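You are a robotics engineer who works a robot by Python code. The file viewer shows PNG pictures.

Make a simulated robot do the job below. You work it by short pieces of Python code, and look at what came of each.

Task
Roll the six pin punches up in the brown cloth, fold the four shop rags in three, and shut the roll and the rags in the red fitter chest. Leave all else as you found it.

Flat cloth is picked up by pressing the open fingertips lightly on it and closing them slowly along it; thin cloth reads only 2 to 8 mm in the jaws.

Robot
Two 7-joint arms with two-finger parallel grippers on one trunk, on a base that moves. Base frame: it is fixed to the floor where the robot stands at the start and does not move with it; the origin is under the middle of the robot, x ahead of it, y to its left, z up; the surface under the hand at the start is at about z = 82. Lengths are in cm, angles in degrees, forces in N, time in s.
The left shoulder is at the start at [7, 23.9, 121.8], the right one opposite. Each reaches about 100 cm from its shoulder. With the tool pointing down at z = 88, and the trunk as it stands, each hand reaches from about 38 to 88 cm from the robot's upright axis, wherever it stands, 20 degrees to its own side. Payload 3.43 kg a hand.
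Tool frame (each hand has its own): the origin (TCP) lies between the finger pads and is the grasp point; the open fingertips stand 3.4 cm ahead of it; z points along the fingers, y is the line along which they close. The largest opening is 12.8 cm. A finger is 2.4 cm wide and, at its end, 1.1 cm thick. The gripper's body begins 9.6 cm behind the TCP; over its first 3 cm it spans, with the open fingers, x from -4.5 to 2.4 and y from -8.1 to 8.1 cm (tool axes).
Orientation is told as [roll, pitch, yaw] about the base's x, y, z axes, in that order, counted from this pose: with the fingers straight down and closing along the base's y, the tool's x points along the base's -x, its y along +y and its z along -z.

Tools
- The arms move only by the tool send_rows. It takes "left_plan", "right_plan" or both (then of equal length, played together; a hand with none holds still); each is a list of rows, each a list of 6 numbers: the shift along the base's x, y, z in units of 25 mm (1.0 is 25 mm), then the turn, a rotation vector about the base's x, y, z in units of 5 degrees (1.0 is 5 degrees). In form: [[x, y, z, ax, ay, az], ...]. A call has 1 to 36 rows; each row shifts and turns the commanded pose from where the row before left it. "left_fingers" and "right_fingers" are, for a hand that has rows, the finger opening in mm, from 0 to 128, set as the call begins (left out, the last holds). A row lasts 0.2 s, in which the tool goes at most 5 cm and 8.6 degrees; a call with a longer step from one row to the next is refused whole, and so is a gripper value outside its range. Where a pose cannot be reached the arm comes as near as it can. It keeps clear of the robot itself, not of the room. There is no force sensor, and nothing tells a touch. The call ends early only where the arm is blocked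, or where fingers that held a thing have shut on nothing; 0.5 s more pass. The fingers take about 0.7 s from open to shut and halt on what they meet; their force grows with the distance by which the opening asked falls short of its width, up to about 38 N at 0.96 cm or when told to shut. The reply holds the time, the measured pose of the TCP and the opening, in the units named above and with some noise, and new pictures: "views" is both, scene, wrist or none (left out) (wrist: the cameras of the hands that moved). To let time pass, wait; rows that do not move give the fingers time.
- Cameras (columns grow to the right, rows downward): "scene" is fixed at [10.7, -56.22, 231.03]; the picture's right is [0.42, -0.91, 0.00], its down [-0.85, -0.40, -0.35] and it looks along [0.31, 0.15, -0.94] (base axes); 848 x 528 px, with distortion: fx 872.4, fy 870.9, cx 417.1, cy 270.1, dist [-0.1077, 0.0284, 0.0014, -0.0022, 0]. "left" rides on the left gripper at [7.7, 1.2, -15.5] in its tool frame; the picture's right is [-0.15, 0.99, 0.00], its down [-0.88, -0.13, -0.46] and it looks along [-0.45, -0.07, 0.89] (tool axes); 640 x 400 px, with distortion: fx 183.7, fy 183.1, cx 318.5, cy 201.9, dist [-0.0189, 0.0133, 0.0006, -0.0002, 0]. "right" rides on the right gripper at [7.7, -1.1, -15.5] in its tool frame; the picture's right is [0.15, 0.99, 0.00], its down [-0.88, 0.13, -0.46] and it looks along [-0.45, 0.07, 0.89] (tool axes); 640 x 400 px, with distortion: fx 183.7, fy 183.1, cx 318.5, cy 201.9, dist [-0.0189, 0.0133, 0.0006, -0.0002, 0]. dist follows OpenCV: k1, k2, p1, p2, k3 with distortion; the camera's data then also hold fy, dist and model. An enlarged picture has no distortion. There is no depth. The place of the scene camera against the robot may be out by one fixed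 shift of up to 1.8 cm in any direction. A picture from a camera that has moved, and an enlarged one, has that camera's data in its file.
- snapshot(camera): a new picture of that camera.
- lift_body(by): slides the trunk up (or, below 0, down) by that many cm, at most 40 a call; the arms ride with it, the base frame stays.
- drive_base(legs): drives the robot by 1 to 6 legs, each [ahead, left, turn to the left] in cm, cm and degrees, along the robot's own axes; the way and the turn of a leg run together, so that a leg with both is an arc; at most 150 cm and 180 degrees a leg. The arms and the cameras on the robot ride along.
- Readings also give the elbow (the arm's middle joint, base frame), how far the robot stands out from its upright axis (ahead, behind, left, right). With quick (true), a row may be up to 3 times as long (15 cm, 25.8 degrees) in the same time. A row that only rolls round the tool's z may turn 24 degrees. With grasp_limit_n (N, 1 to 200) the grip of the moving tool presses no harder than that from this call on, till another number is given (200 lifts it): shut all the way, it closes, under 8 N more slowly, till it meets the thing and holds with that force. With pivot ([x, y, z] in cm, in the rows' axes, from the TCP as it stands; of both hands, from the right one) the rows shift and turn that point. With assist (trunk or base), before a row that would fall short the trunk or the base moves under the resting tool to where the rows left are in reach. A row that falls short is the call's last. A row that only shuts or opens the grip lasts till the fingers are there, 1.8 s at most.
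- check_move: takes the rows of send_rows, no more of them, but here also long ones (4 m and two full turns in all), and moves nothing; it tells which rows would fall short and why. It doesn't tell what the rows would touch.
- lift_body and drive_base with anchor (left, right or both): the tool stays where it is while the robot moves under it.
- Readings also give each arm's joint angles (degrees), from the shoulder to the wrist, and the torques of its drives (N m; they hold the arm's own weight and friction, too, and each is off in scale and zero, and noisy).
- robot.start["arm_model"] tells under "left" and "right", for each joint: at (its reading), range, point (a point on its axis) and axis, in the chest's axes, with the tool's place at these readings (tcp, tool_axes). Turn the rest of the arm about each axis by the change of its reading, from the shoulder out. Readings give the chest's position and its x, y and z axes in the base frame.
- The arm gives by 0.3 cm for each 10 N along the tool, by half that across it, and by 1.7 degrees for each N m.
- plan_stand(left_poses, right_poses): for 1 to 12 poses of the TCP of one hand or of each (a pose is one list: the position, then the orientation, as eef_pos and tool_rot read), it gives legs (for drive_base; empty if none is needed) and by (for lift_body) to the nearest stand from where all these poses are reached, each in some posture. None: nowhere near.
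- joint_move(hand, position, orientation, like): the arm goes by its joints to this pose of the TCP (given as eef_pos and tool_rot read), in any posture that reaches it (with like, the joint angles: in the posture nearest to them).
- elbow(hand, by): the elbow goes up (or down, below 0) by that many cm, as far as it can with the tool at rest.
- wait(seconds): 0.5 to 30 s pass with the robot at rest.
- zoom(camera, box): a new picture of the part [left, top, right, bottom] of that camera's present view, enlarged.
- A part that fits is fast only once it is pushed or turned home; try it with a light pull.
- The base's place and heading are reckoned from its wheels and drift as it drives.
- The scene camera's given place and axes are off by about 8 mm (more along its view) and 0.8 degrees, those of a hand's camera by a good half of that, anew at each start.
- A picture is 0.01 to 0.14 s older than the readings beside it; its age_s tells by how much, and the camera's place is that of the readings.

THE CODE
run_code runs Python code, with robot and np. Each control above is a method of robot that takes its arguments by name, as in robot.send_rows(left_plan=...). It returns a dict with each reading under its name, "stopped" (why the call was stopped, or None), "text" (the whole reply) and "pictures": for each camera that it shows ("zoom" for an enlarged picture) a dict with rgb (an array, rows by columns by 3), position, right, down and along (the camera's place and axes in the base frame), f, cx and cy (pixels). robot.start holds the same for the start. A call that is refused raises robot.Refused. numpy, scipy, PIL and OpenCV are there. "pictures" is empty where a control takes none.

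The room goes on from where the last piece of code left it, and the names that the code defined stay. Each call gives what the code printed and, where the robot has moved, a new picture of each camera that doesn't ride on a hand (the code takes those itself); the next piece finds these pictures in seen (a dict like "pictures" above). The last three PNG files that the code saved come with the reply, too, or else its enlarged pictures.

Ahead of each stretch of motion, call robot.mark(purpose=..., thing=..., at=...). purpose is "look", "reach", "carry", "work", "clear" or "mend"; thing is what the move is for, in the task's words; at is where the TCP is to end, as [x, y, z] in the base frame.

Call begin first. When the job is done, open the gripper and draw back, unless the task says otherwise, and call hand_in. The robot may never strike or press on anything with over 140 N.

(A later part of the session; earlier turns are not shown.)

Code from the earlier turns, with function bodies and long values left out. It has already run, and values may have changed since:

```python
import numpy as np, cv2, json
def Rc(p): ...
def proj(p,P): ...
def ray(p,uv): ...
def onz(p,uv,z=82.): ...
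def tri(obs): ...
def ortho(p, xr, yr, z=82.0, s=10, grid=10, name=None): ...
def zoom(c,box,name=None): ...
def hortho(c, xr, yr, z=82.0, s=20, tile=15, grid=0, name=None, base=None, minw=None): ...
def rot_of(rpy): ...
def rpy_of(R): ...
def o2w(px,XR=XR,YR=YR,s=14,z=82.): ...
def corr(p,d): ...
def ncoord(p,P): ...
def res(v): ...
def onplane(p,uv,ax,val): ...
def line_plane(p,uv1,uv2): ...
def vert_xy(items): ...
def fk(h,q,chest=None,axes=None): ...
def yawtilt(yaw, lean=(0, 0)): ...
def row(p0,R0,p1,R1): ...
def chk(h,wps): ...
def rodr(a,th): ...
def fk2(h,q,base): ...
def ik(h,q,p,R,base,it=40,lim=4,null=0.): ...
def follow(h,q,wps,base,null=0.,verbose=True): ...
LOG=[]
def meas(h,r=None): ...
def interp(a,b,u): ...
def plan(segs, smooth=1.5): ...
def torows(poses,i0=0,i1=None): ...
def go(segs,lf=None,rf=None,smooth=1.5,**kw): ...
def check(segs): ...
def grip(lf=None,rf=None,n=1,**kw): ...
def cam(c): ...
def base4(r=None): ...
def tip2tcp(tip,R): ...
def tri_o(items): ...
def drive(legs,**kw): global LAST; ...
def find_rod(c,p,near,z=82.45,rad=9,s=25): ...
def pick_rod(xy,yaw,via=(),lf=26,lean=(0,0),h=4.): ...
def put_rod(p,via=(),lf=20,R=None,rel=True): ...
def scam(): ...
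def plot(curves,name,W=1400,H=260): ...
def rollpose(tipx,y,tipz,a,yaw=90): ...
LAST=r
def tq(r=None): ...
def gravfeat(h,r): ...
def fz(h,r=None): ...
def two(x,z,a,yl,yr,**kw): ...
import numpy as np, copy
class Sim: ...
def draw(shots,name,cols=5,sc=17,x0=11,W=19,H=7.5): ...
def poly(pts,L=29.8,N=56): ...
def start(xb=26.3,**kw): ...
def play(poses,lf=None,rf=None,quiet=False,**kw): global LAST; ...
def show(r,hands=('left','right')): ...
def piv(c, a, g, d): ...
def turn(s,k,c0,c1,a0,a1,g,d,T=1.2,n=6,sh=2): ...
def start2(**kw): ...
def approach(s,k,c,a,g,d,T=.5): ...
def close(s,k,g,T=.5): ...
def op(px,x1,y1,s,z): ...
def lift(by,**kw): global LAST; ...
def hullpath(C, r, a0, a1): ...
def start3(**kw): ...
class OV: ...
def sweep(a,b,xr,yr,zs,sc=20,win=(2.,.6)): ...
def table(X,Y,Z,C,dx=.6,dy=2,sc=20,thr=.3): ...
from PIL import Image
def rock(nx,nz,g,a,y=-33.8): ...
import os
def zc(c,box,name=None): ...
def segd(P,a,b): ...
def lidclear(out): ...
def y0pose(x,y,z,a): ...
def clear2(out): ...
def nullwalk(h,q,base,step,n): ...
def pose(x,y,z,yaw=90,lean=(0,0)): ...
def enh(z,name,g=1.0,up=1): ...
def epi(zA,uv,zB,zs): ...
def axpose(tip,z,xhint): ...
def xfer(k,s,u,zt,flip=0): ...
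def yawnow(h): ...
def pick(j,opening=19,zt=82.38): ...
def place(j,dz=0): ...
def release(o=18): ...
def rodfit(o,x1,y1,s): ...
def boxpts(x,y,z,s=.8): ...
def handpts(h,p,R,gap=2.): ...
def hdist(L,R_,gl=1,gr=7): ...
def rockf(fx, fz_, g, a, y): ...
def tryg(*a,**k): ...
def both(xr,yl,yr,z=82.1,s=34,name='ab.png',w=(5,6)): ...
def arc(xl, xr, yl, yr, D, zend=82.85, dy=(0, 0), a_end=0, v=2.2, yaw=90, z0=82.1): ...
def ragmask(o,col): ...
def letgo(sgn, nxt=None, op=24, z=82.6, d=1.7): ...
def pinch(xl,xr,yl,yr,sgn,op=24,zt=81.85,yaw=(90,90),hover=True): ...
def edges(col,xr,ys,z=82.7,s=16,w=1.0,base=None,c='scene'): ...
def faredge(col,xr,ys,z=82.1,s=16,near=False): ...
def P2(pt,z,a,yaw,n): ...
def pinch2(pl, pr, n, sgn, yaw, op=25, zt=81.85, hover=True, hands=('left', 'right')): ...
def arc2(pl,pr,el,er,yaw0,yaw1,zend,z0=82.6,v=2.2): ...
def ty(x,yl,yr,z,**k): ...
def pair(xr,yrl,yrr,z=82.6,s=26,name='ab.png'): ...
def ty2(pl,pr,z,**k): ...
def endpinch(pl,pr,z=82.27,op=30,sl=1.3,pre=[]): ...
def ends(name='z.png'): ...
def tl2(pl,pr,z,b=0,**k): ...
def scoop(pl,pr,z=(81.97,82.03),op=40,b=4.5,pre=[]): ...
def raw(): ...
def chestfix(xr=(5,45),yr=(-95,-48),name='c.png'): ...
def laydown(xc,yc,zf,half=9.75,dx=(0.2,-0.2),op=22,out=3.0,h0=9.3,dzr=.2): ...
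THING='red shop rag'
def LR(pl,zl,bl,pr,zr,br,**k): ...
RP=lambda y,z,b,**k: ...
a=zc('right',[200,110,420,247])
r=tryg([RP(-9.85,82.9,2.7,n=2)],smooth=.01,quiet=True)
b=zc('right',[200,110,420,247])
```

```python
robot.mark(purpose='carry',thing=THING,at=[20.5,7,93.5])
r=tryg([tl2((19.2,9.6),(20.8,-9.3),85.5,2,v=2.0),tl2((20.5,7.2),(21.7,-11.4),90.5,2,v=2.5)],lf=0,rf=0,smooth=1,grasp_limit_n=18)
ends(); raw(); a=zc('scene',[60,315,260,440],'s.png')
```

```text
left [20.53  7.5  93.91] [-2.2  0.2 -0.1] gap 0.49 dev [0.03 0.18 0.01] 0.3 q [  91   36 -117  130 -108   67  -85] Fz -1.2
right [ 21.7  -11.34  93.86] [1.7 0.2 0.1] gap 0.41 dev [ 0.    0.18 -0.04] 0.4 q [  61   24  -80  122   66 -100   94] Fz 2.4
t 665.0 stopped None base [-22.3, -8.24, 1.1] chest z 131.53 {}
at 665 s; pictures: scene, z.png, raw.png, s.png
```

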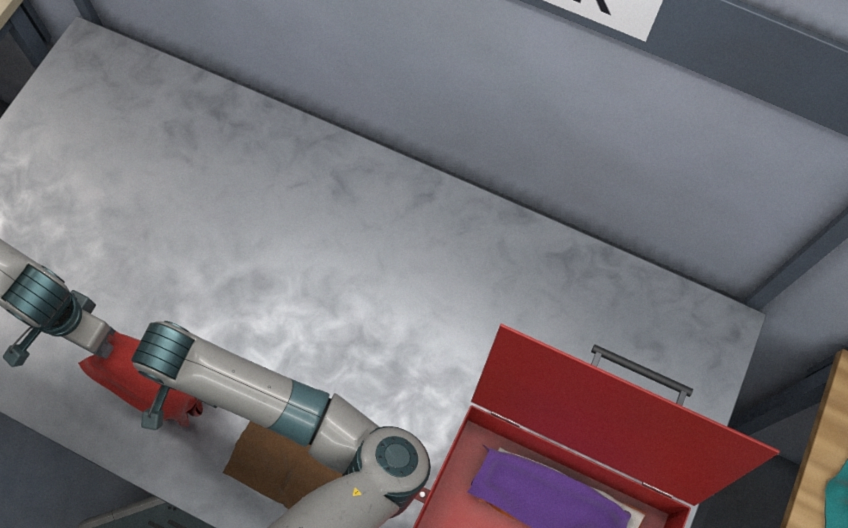

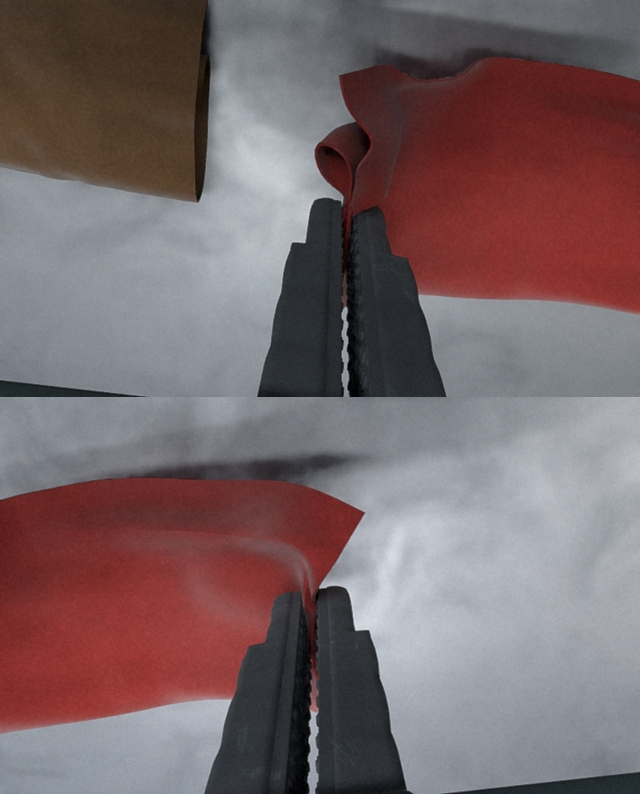

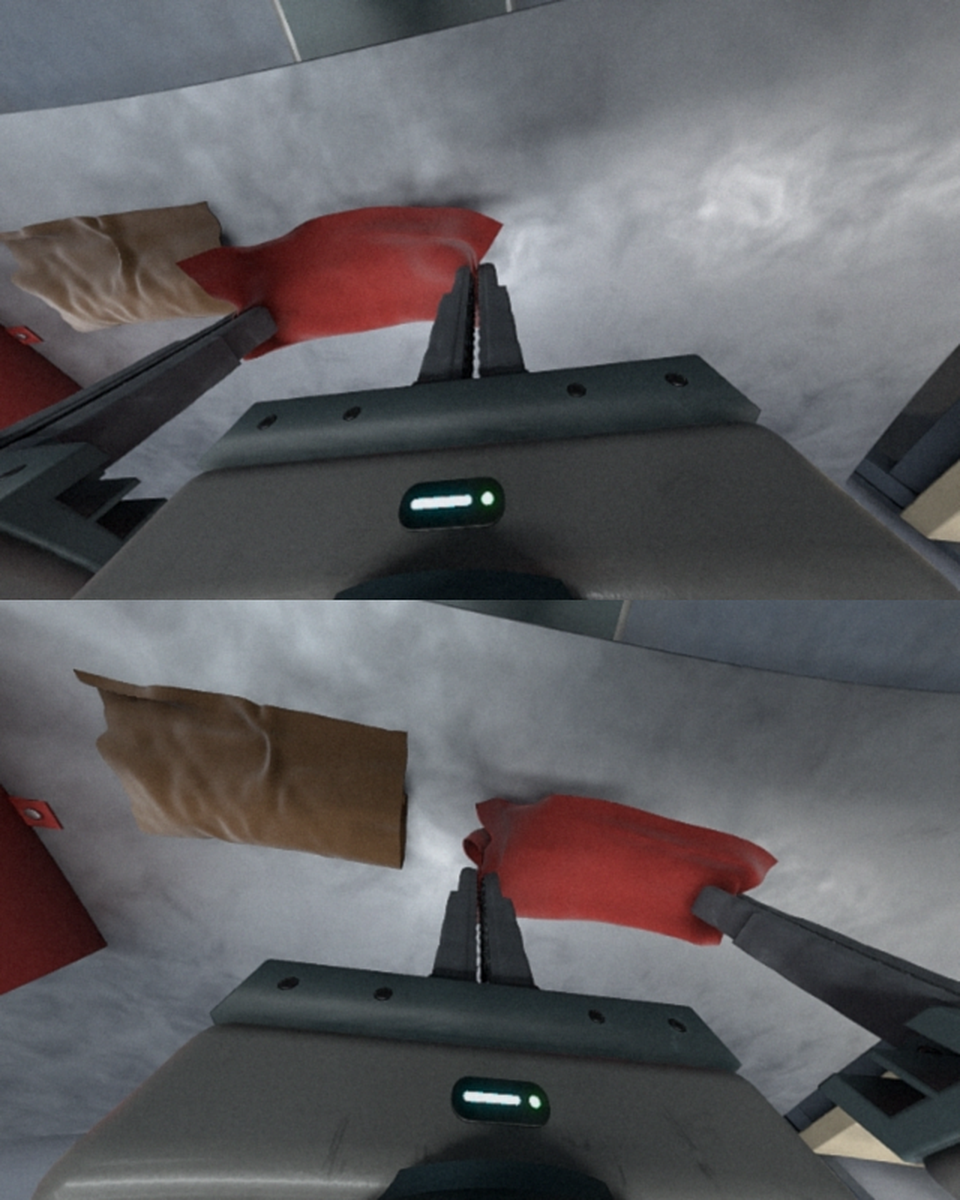

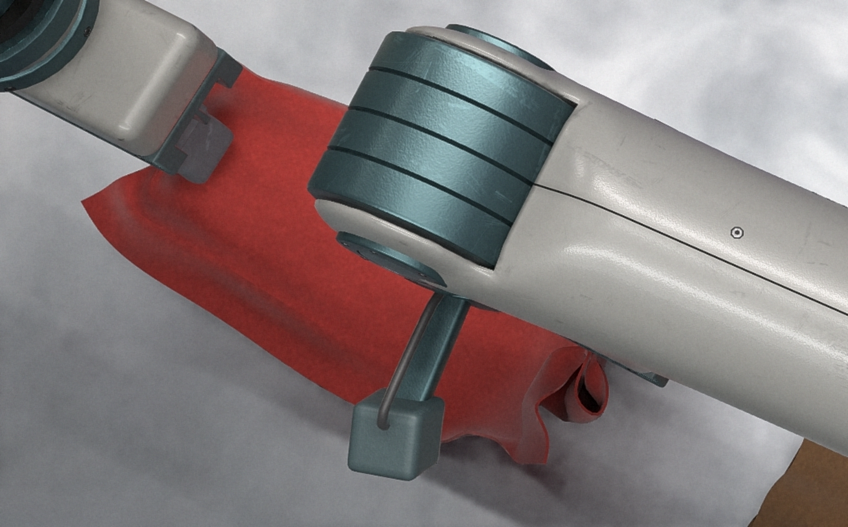

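```python
robot.mark(purpose='carry',thing=THING,at=[29.5,-61.7,105])
go([tl2((28.4,-9.7),(29.4,-28.3),101.8,2,v=4)],smooth=1.2,quiet=True)
r=drive([[0,-52,0]])
chestfix()
```

```text
left [ 29.39 -59.8  105.17] [-2.3  0.2  0.1] gap 0.49 dev [0. 0. 0.] 0.0 q [  98   15 -104  109  -86   74  -88] Fz 1.3
right [ 30.39 -78.68 105.2 ] [1.6 0.2 0.3] gap 0.41 dev [0. 0. 0.] 0.0 q [  71   45  -70  121   82 -101   74] Fz 2.6
t 671.0 stopped None base [-21.56, -59.05, 1.3] chest z 131.51 {}
at 671 s; pictures: scene, c.png
```

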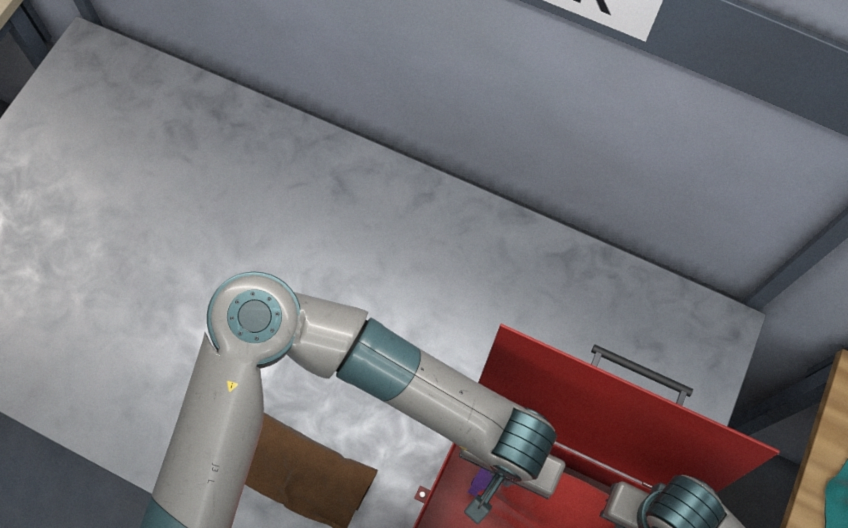

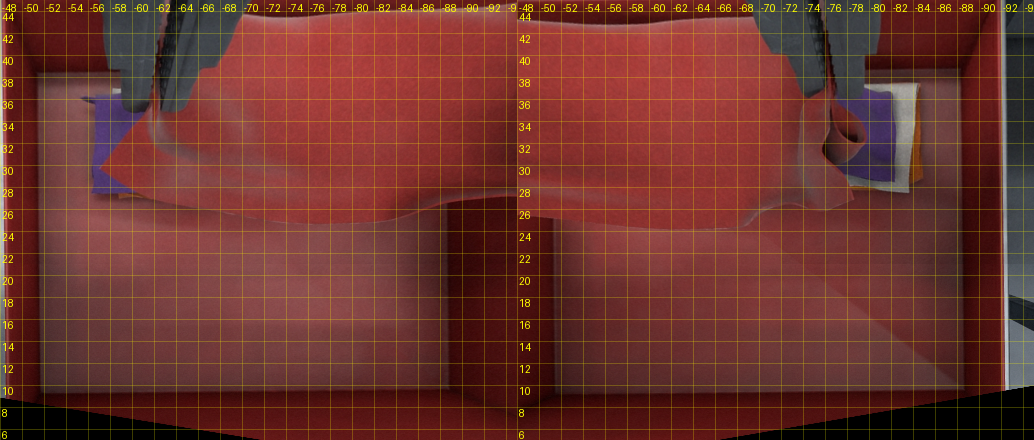

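```python
laydown(32.8,-70.0,84.0,half=10.2,dx=(-.3,.3),out=2.5,dzr=.12)
pair((22,42),(-73,-51),(-89,-67),z=84.3,s=22); ends()
```

```text
Fz 0.4 4.2 0.49 0.41
left [ 32.5  -57.18  92.94] [2.9 0.  0.1] gap 2.18 dev [ 0.   -0.1   0.04] 0.1 q [  89   13 -112  100  -95   71  -93] Fz 0.1
right [ 33.1  -82.99  92.95] [-2.9  0.1  0.2] gap 2.21 dev [ 0.   -0.07 -0.07] 0.2 q [ 62  46 -76 112  68 -94  64] Fz 0.8
t 676.9 stopped None base [-21.57, -59.08, 1.3] chest z 131.53 {}
at 677 s; pictures: scene, ab.png, z.png
```

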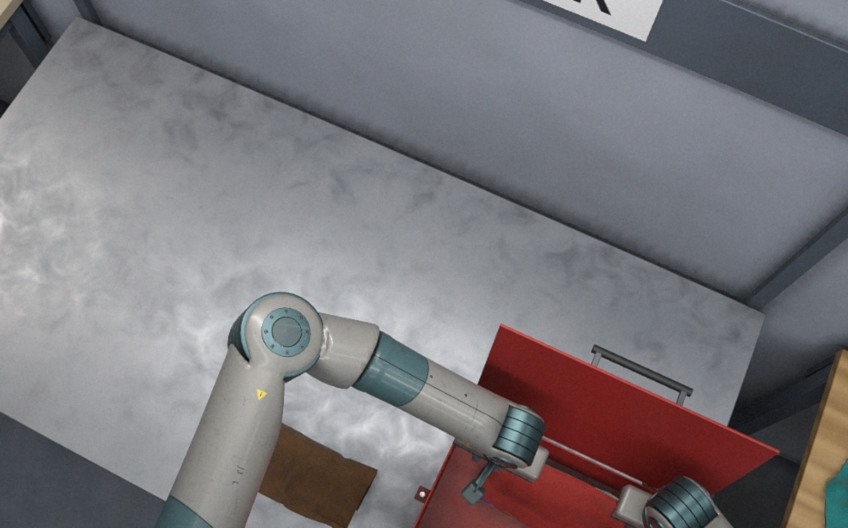

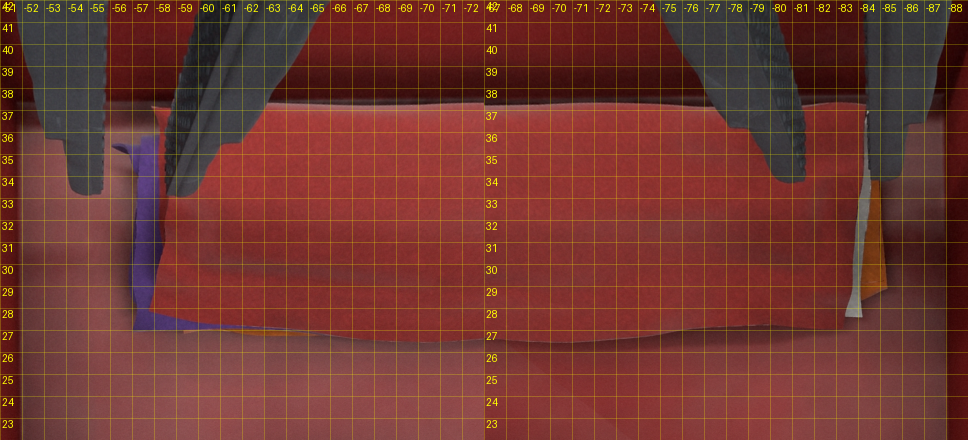

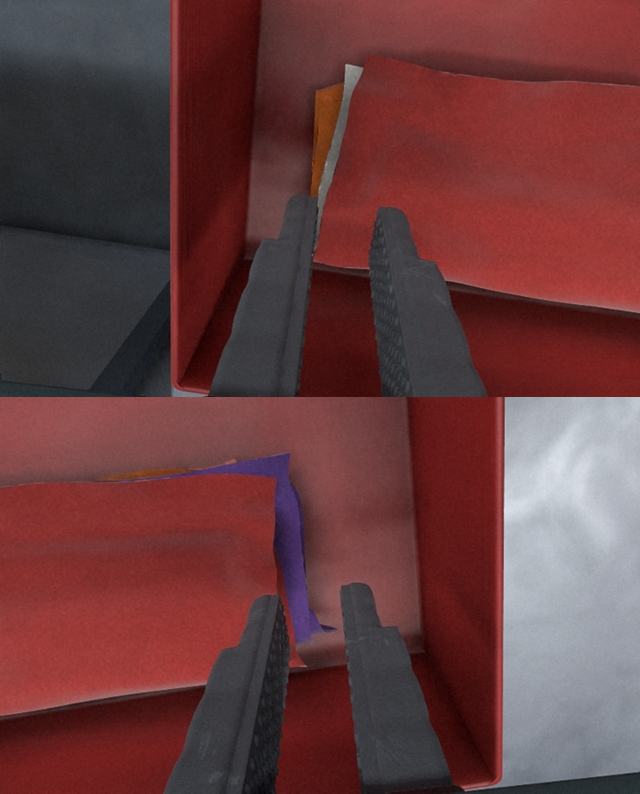

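```python
b0=base4(); Q={h:np.array(LAST[h+'_joint angles']) for h in ('left','right')}
WL=[pose(29,-56,97.5,0),pose(21.5,-32,97.5,0),pose(20.6,-25.7,84.6,0),pose(20.6,-25.7,105,0),pose(21,-63,105,0),pose(17,-63,85,0)]
WR=[pose(29,-78,97.5,15),pose(21.5,-47,97.5,90,(0,3)),pose(20.6,-40,82.1,90,(0,3)),pose(20.6,-40,100,90,(0,3)),pose(21,-77.3,100,90,(0,3)),pose(17,-77.3,82.5,90,(0,3))]
for h,W in (('left',WL),('right',WR)):
    q,o=follow(h,Q[h],W,b0); print(clear2(o), 'min elbow z',min(P[3][2] for _,P in o))
for a,b in zip(WL,WR): print(round(hdist(a,b,3.2,8.5),1),end=' ')
check([dict(left=a,right=b) for a,b in zip(WL,WR)]);
```

```text
[ 29.  -56.  100.9] q [  96.   18. -108.  112.  -91.   73.  -88.] err 0.0 0.0 elbow [ 26. -24. 135.] wrist [ 29. -56. 125.]
[ 21.5 -32.  100.9] q [ 101.   54. -117.  134.  -98.   73. -102.] err 0.0 0.0 elbow [ 11.  -1. 135.] wrist [ 21. -32. 125.]
[ 20.6 -25.7  88. ] q [  87.   60. -124.  126. -114.   62. -108.] err 0.0 0.0 elbow [  8.   1. 129.] wrist [ 20. -26. 112.]
[ 20.6 -25.7 108.4] q [ 112.   66. -115.  135.  -87.   80. -114.] err 0.0 0.0 elbow [  4.   3. 138.] wrist [ 20. -26. 132.]
[ 21.  -63.  108.4] q [ 105.    8. -104.  119.  -82.   73.  -74.] err 0.0 0.0 elbow [ 27. -31. 142.] wrist [ 21. -63. 132.]
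[ 17.  -63.   88.4] q [  87.    2. -121.  117. -108.   65.  -62.] err 0.0 0.0 elbow [ 28. -35. 128.] wrist [ 17. -63. 112.]
(np.float64(13.1), np.float64(24.4)) min elbow z 127.53056680724237
[ 29.  -78.  100.9] q [ 68.  44. -73. 123.  77. -99.  61.] err 0.0 0.0 elbow [  18. -110.  120.] wrist [ 29. -78. 125.]
[ 21.5  -47.18 100.9 ] q [ 73.   4. -84. 111.  75. -97.  16.] err 0.0 0.0 elbow [ 27. -82. 120.] wrist [ 21. -49. 125.]
[ 20.6  -40.18  85.5 ] q [ 62.  -4. -95.  93.  61. -86.  10.] err 0.0 0.0 elbow [ 23. -75. 111.] wrist [ 20. -42. 109.]
[ 20.6  -40.18 103.4 ] q [ 74.  -6. -82. 102.  76. -99.  17.] err 0.0 0.0 elbow [ 27. -74. 121.] wrist [ 20. -42. 127.]
[ 21.   -77.48 103.4 ] q [ 70.  49. -75. 137.  81. -96.  -3.] err 0.0 0.0 elbow [  16. -112.  122.] wrist [ 21. -79. 127.]
[ 17.   -77.48  85.9 ] q [ 52.  49. -87. 132.  54. -85.  -5.] err 0.0 0.0 elbow [  11. -112.  113.] wrist [ 17. -79. 110.]
(np.float64(12.9), np.float64(15.8)) min elbow z 111.32056421380567
7.3 3.8 3.1 3.1 3.1 3.1 every row is in reach
at 677 s; pictures: scene
```

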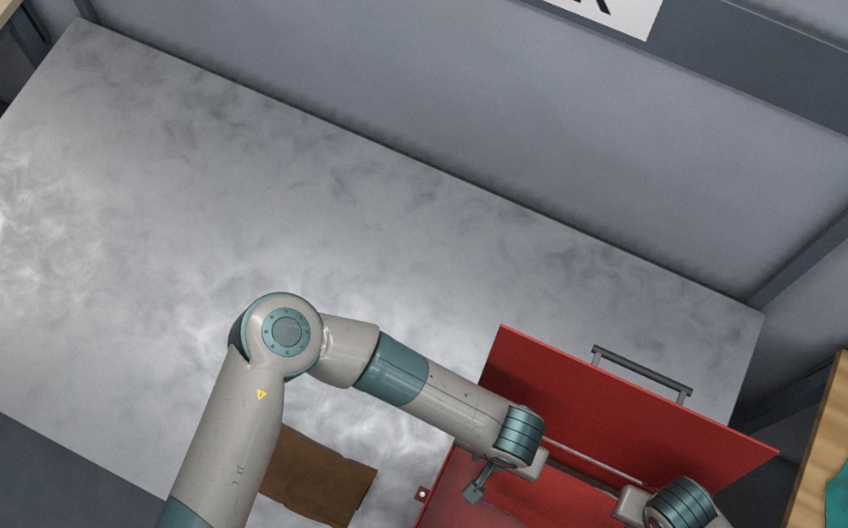

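```python
THING='roll of pin punches in the brown cloth'
robot.mark(purpose='reach',thing=THING,at=[20.6,-25.5,93.4])
go([tl2((32,-57.3),(32.3,-82.3),93,-2,v=3.5),dict(left=pose(29,-55,97.5,0),right=pose(29,-78,97.5,12),v=3.5)],smooth=1,quiet=True)
segs=[dict(left=pose(22,-29.5,97.5,0),right=pose(22,-47,97.5,90,(0,3)),v=4),dict(left=pose(20.6,-25.3,91,0),right=pose(20.6,-40.3,89,90,(0,3)),v=3)]
pp=plan(segs,1.2); print(min(hdist(a,b,3.2,8.8) for a,b in zip(pp['left'],pp['right'])))
for a in pp['right']:
    P=handpts('right',*a,8.8); m=(P[:,1]<-50.3)&(P[:,2]<94); 
    if m.any(): print('near rim',np.round(a[0],1),P[m].min(0))
play(pp,lf=32,rf=88)
raw(); pair((9,29),(-36,-15),(-46,-25),z=83.3,s=22)
```

```text
3.777029726328118
left [ 20.65 -25.43  94.38] [0. 0. 0.] gap 3.19 dev [ 0.05 -0.13 -0.02] 0.0 q [  95   62 -122  130 -107   68 -110] Fz 0.2
right [ 20.6  -40.63  92.38] [ 0.2 -3.3 89.9] gap 8.78 dev [ 0.   -0.15 -0.02] 0.4 q [ 67  -4 -91  99  67 -91  13] Fz 1.6
t 682.6 stopped None base [-21.57, -59.08, 1.3] chest z 131.44 {}
at 683 s; pictures: scene, raw.png, ab.png
```

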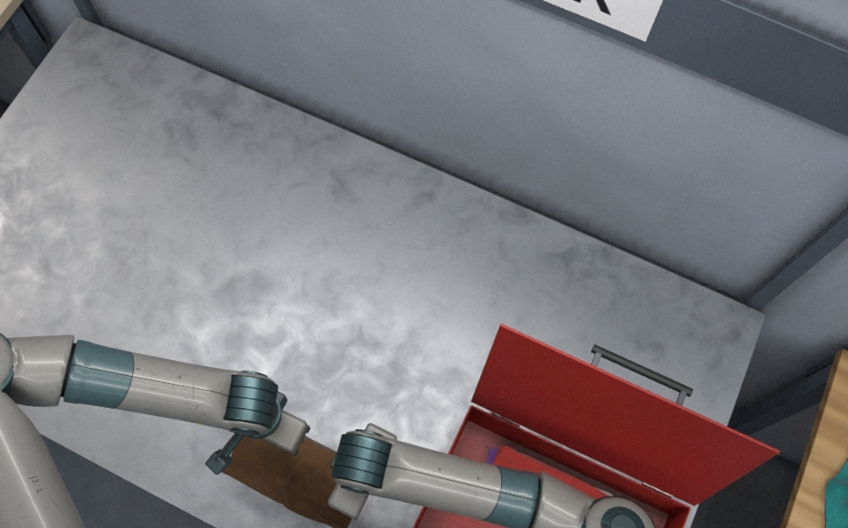

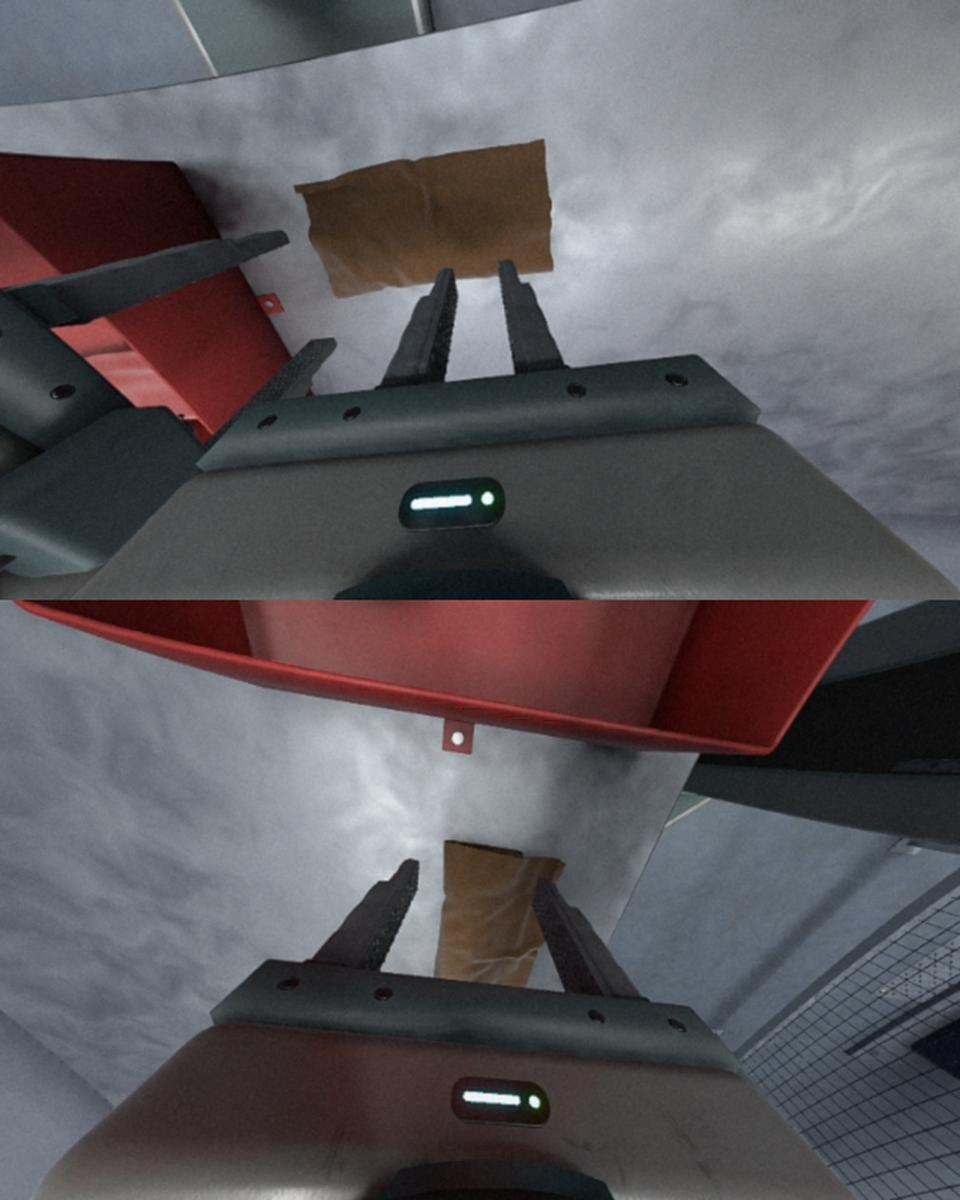

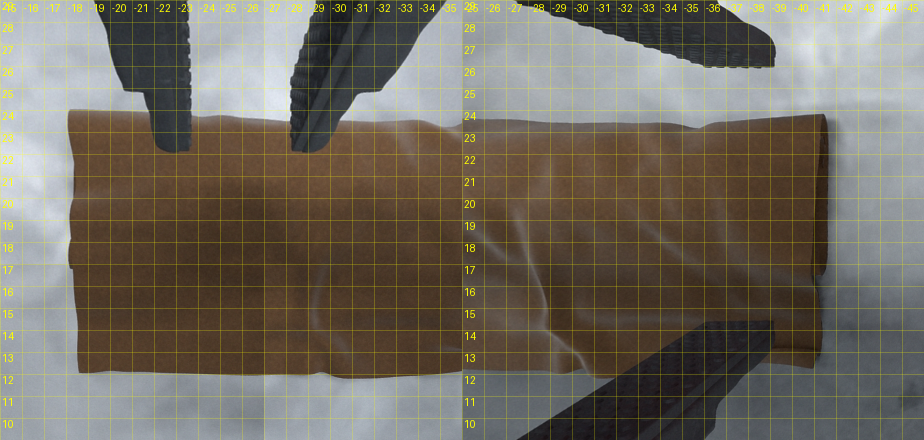

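```python
a=zc('left',[185,80,385,205]); b=zc('right',[280,150,400,225]); c=zc('right',[260,150,440,262])
def g_(x): 
    x=x.astype(float); return np.clip(255*(x/255)**.6*1.15,0,255).astype(np.uint8)
Image.fromarray(np.vstack([g_(x['rgb']) for x in (a,b,c)])).save('z.png')
```

```text
at 683 s; pictures: z.png
```

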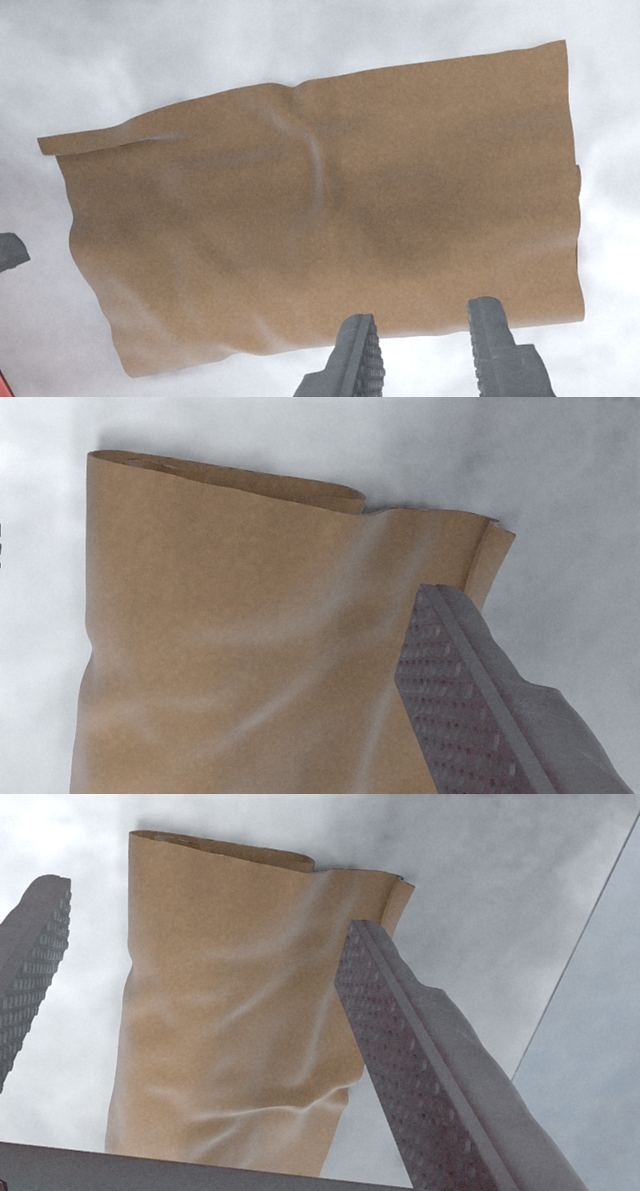

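```python
for i,r in enumerate(LOG[:182]):
    if 'left_eef_pos' not in r: continue
    for h in ('left','right'):
        p=r[h+'_eef_pos']; rot=r[h+'_tool_rot']
        if 86<p[2]<100 and abs(rot[2])<40 and -45<p[1]<-15 and 10<p[0]<35 and i<130: print(i,r['time_s'],h,p,rot,r[h+'_finger_gap'],round(fz(h,r),1))
```

```text
36 105.2 left [21.42, -33.45, 90.92] [-0.1, 0.0, 0.2] 3.04 -0.6
37 106.5 left [21.66, -33.22, 87.07] [-0.1, 0.0, 0.3] 3.04 1.8
38 108.3 left [21.67, -33.24, 87.05] [-0.1, 0.0, 0.2] 0.65 2.3
39 110.7 left [18.43, -33.26, 87.26] [-0.1, 0.0, 0.2] 0.63 2.1
40 113.3 left [16.47, -33.25, 87.15] [-0.1, 0.0, 0.2] 0.63 -0.5
41 114.2 left [16.4, -33.25, 87.23] [-0.1, 0.1, 0.2] 2.43 -0.9
42 116.4 left [18.9, -33.23, 90.96] [0.0, 0.1, 0.2] 2.43 0.5
63 161.9 left [11.53, -33.6, 88.06] [-0.3, -20.0, -0.1] 4.99 -0.2
75 190.7 right [28.55, -33.62, 92.49] [-0.1, -0.1, 0.0] 3.62 3.7
83 208.0 left [12.58, -33.71, 88.49] [-0.2, -20.1, -0.2] 4.99 -0.6
88 218.6 left [12.55, -33.68, 88.46] [-0.2, -20.0, -0.2] 4.99 -0.9
97 235.9 right [29.32, -33.27, 92.07] [-0.2, 0.1, 0.1] 3.58 4.9
98 237.1 right [29.62, -33.36, 88.33] [-0.3, 0.2, 0.1] 3.58 3.8
99 237.8 right [29.65, -33.34, 88.15] [-0.2, 0.1, 0.1] 3.58 7.4
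100 241.0 right [29.59, -33.29, 88.11] [-0.1, 0.1, 0.0] 0.31 8.0
101 242.7 right [29.41, -33.39, 90.51] [-0.2, 0.1, 0.1] 0.25 -1.9
102 243.9 right [28.91, -33.38, 92.3] [-0.2, 0.1, 0.1] 0.25 -3.0
103 246.1 right [27.47, -33.35, 93.68] [0.0, 31.9, 0.1] 0.25 -2.2
104 247.9 right [23.43, -33.37, 97.32] [0.0, 31.9, 0.1] 0.25 -1.5
105 251.9 right [31.85, -33.32, 89.78] [-0.4, 42.2, -0.4] 0.23 1.2
106 254.1 right [33.47, -30.82, 96.48] [-0.1, 8.2, 0.0] 0.23 1.8
at 683 s; pictures: none, as the robot has not moved
```

```python
robot.mark(purpose='reach',thing=THING,at=[20.3,-25.9,88.2])
def RL(xl,yl,zl,xr,yr,zr,al=0,ar=0,**k): return dict(left=pose(xl,yl,zl,0,(al,0)),right=pose(xr,yr,zr,90,(ar,3)),**k)
print(hdist(*[RL(20.3,-25.9,84.9,20.2,-39.9,82.15)[h] for h in ('left','right')],3.6,8.8))
go([RL(20.3,-25.8,86.3,20.2,-39.85,83.6,v=2.5),RL(20.3,-25.8,84.9,20.2,-39.85,82.17,v=.8)],lf=36,rf=88,smooth=.8)
ends()
```

```text
2.780211174166006
left [ 20.3  -26.02  88.34] [0.  0.1 0. ] gap 3.58 dev [ 0.   -0.22  0.04] 0.1 q [  87   59 -123  127 -114   63 -107] Fz 0.5
right [ 20.21 -40.17  85.64] [ 0.3 -3.3 89.9] gap 8.78 dev [ 0.01 -0.14  0.07] 0.4 q [ 62  -4 -95  93  62 -86  10] Fz 4.9
t 684.0 stopped None base [-21.57, -59.08, 1.3] chest z 131.45 {}
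at 684 s; pictures: scene, z.png
```

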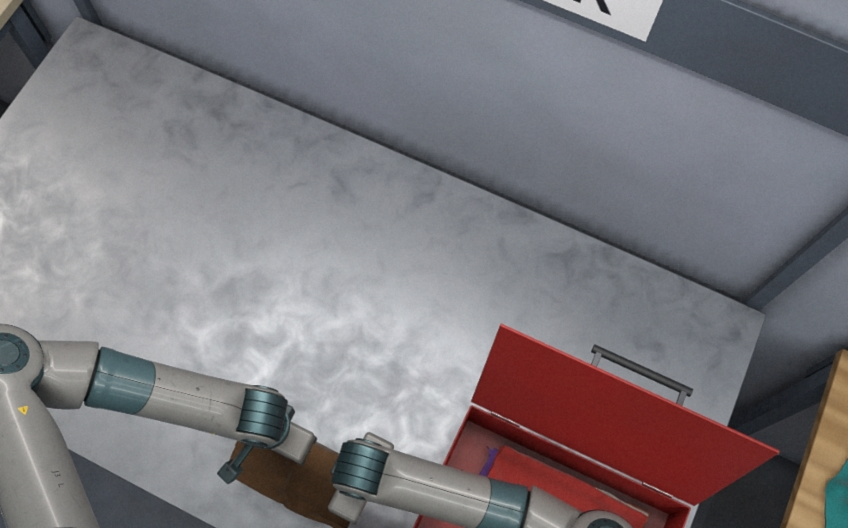

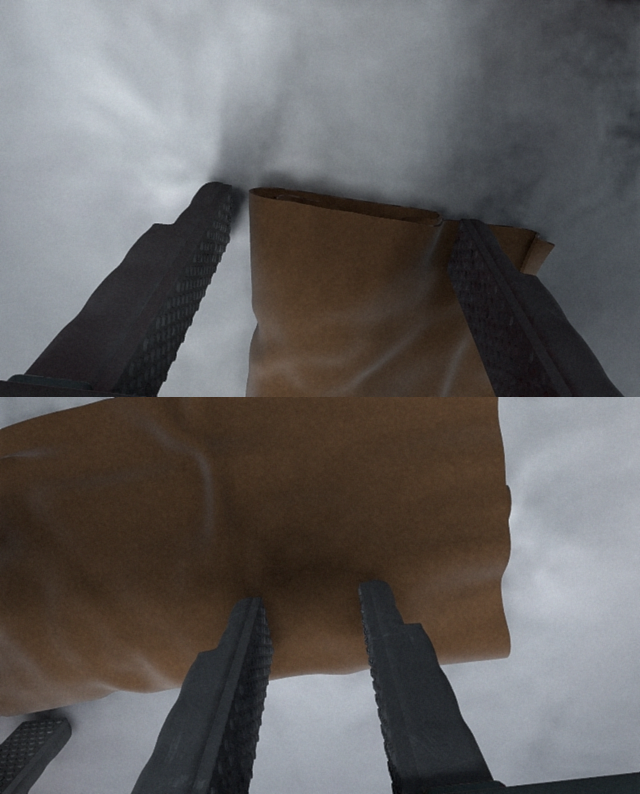

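```python
zl=84.9
for k in range(5):
    zl-=.25
    r=go([RL(20.3,-25.8,zl,20.2,-39.6,82.2,n=1)],smooth=.01,quiet=True); f=fz('left')
    print(zl,r['left_eef_pos'],round(f,1),round(fz('right'),1))
    if f>3.2: break
ends()
```

```text
84.65 [20.36, -25.99, 88.09] 1.1 5.4
84.4 [20.34, -25.99, 88.04] 0.8 7.4
84.15 [20.36, -25.99, 87.9] 7.2 5.5
at 686 s; pictures: scene, z.png
```

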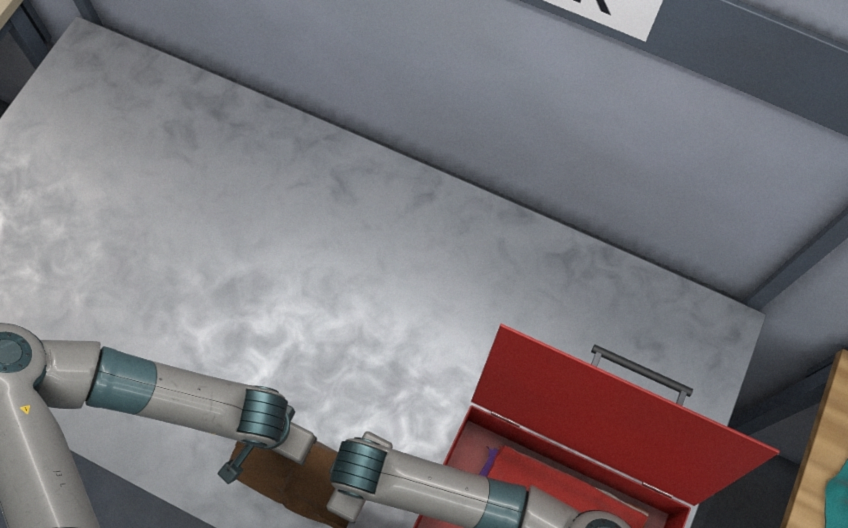

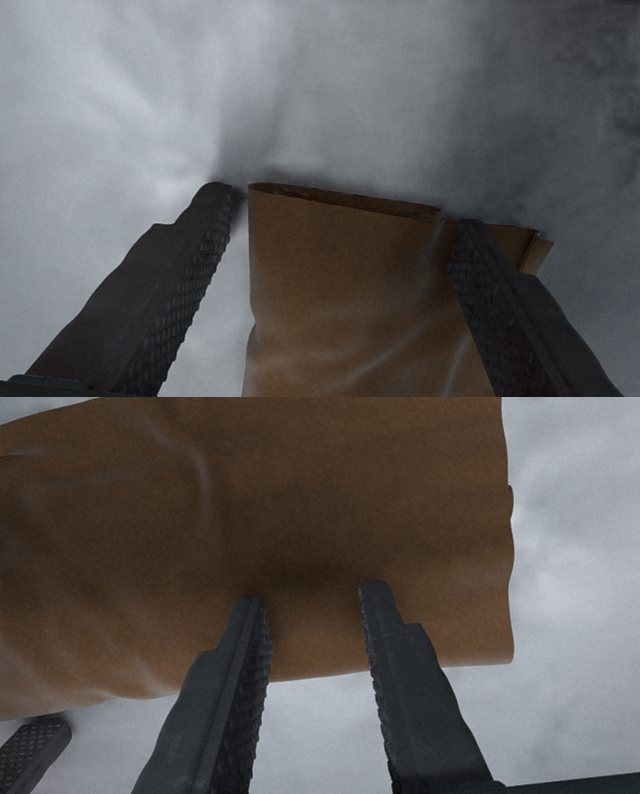

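```python
r=go([dict(left=pose(20.3,-25.8,84.22,0),n=2)],lf=0,smooth=.01,quiet=True,grasp_limit_n=7); print(r['left_finger_gap'],fz('left'))
r=grip(lf=0,grasp_limit_n=7,quiet=True); print(r['left_finger_gap'],fz('left'),r['time_s'])
a=zc('left',[210,110,430,247]); b=zc('left',[275,150,365,206]); c=zc('right',[200,110,420,247])
Image.fromarray(np.vstack([g_(x['rgb']) for x in (a,b,c)])).save('z.png')
```

```text
0.67 6.819868253104077
0.67 6.876877036412559 689.2
at 689 s; pictures: scene, z.png
```

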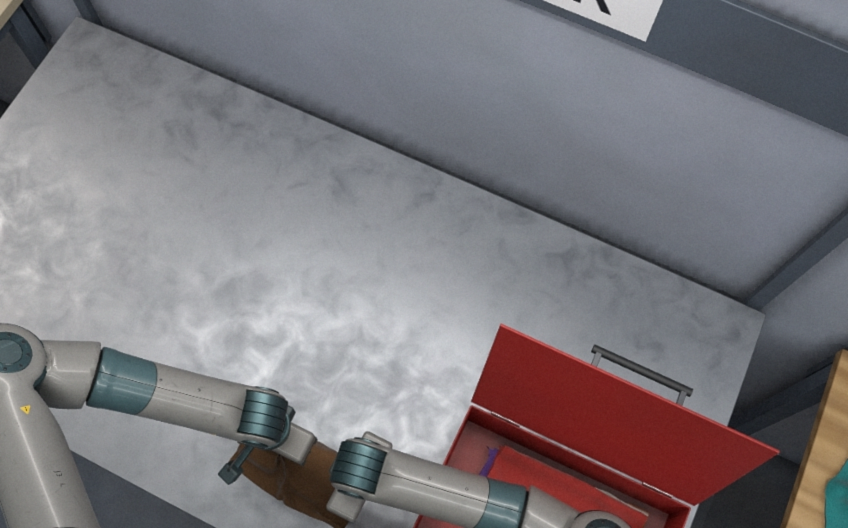

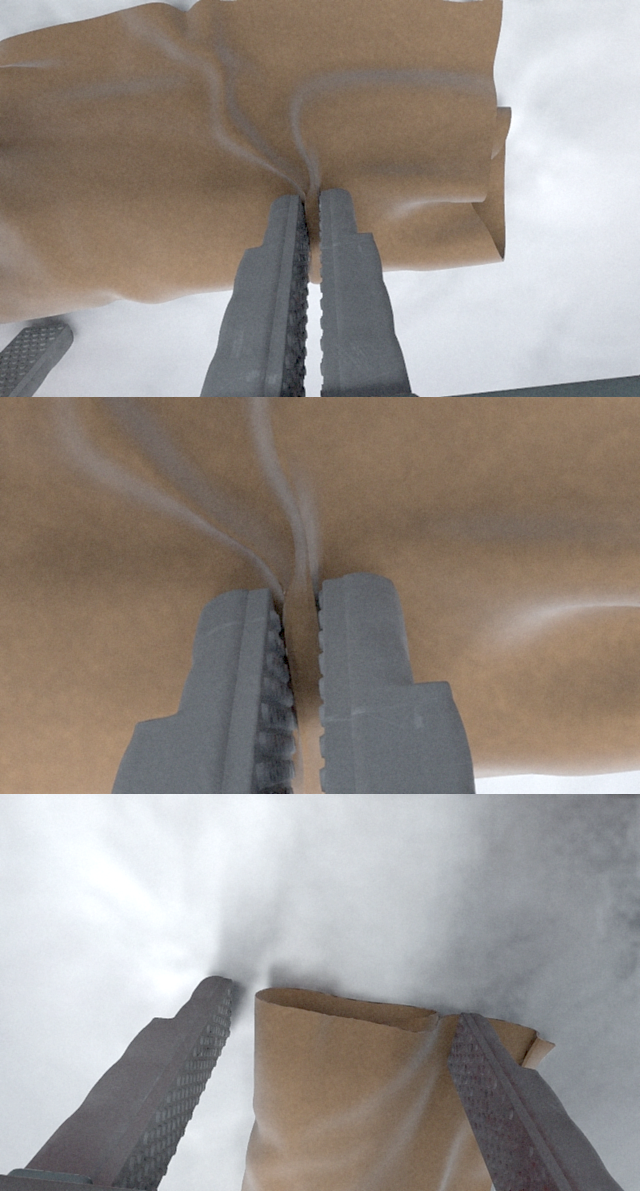

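```python
o=hortho('right',(11,27),(-44,-30),z=82.6,s=40,tile=16,grid=1,name='_a.png',base=cam('right'))
o=hortho('left',(11,27),(-27,-15),z=83.5,s=40,tile=16,grid=1,name='_b.png',base=cam('left'))
Image.fromarray(np.hstack([g_(np.array(Image.open('_b.png'))),g_(np.array(Image.open('_a.png')))])).save('ab.png'); os.remove('_a.png'); os.remove('_b.png')
```

```text
at 689 s; pictures: ab.png
```

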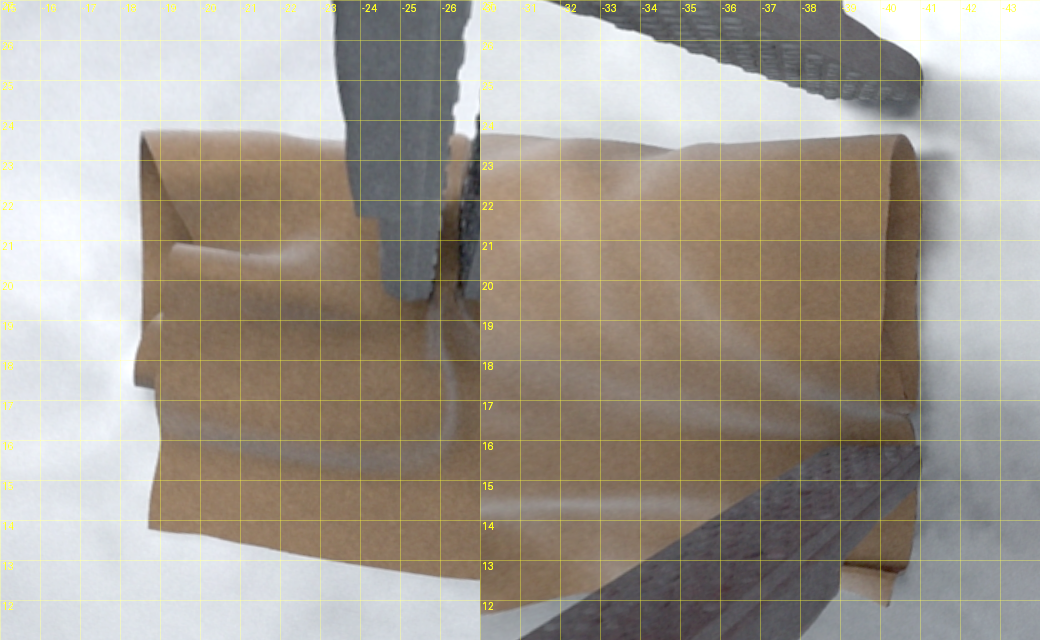

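```python
robot.mark(purpose='reach',thing=THING,at=[20.2,-39.3,85.6])
r=go([dict(right=pose(20.2,-39.1,82.22,90,(0,3)),n=3)],rf=0,smooth=.01,quiet=True,grasp_limit_n=12); print(r['right_finger_gap'],fz('right'))
a=zc('right',[200,110,420,247])
r=grip(lf=0,rf=0,grasp_limit_n=200,quiet=True); print(r['left_finger_gap'],r['right_finger_gap'],fz('left'),fz('right'))
b=zc('right',[200,110,420,247]); c=zc('left',[150,90,430,265])
Image.fromarray(np.vstack([g_(x['rgb']) for x in (a,b,c)])).save('z.png')
```

```text
6.08 4.651699945162131
0.65 1.17 5.518665782533743 4.402600395528612
at 692 s; pictures: scene, z.png
```

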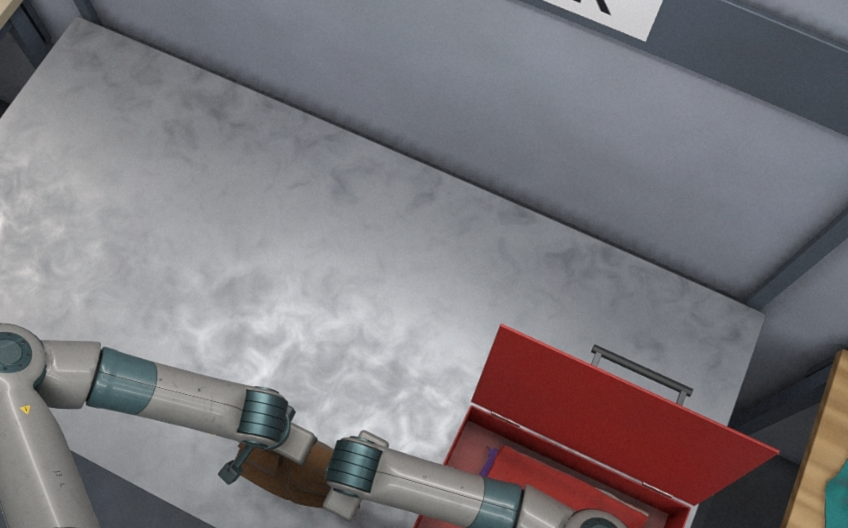

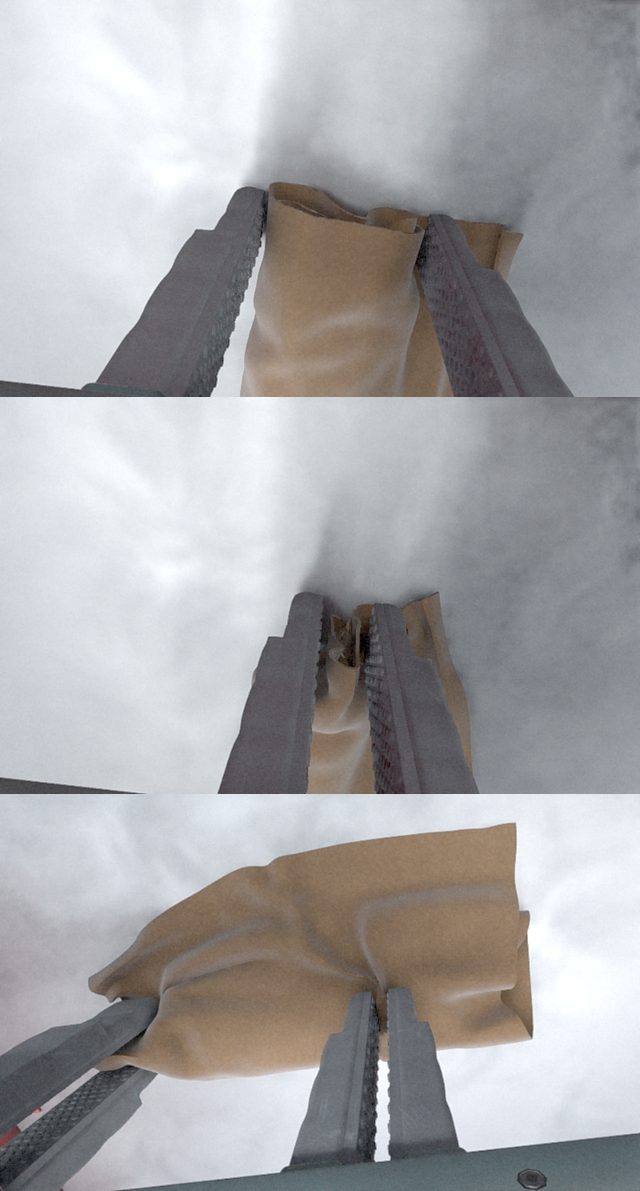

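```python
robot.mark(purpose='carry',thing=THING,at=[20.3,-25.8,92.3])
r=tryg([RL(20.3,-25.8,86.6,20.2,-39.1,82.6,v=.7),RL(20.3,-25.8,88.9,20.2,-39.2,84.6,v=.7)],smooth=1)
a=zc('left',[150,70,450,257]); b=zc('right',[200,110,420,247]); c=zc('scene',[200,410,389,528])
Image.fromarray(np.vstack([g_(cv2.resize(x['rgb'],(640,400))) for x in (a,b,c)])).save('z.png')
```

```text
left [ 20.36 -25.94  92.33] [ 0.  -0.1  0. ] gap 0.61 dev [ 0.06 -0.14  0.03] 0.1 q [  92   61 -122  130 -110   67 -108] Fz -1.2
right [ 20.21 -39.48  87.94] [ 0.2 -3.  90. ] gap 0.61 dev [ 0.01 -0.1  -0.06] 0.2 q [ 64  -6 -94  94  64 -87  12] Fz -0.2
t 694.4 stopped None base [-21.57, -59.08, 1.3] chest z 131.5 {}
at 695 s; pictures: scene, z.png
```

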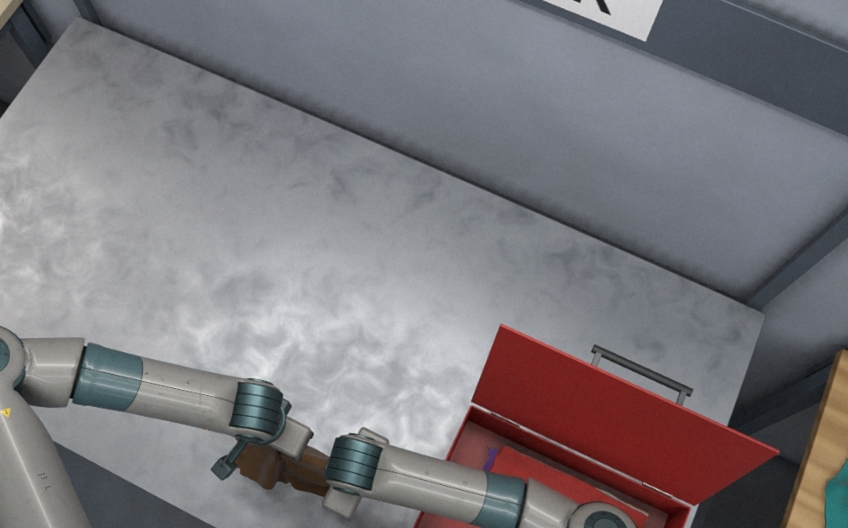

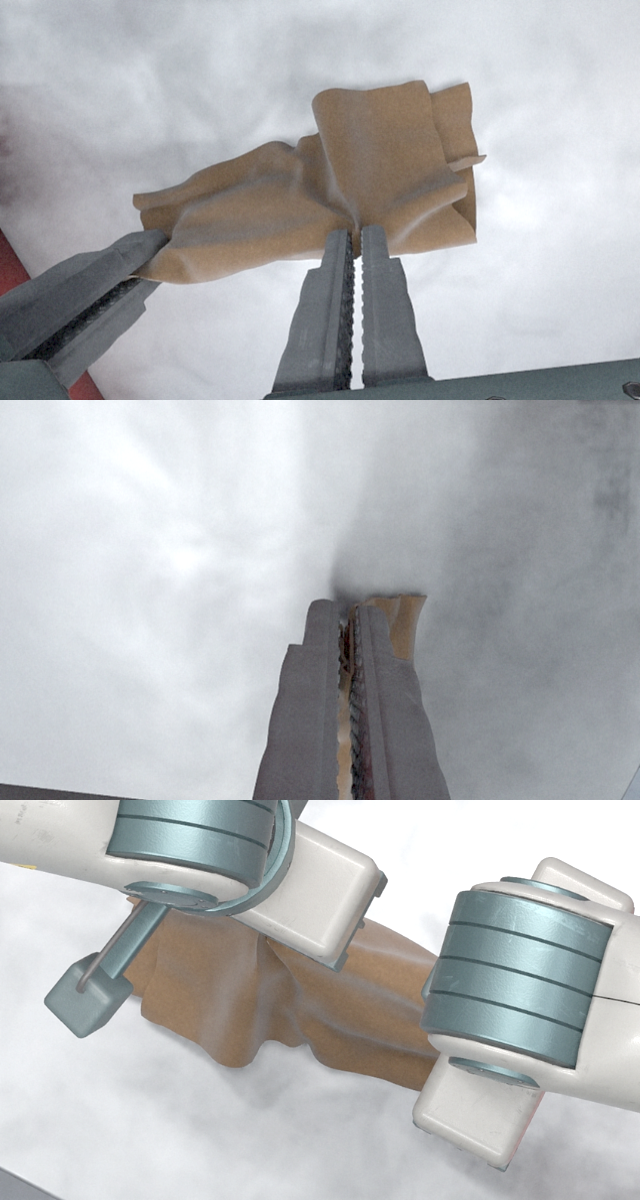

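```python
o=hortho('left',(11,27),(-44,-15),z=82.6,s=34,tile=16,grid=1,name='ab.png',base=cam('left'))
Image.fromarray(g_(np.array(Image.open('ab.png')))).save('ab.png')
b=zc('right',[285,160,375,216]); c=zc('left',[190,145,290,215]); d=zc('left',[300,95,400,195])
Image.fromarray(np.vstack([g_(cv2.resize(x['rgb'],(640,400))) for x in (b,c,d)])).save('z.png')
print([round(fz(h),1) for h in ('left','right')])
```

```text
[np.float64(-1.2), np.float64(1.8)]
at 695 s; pictures: ab.png, z.png
```

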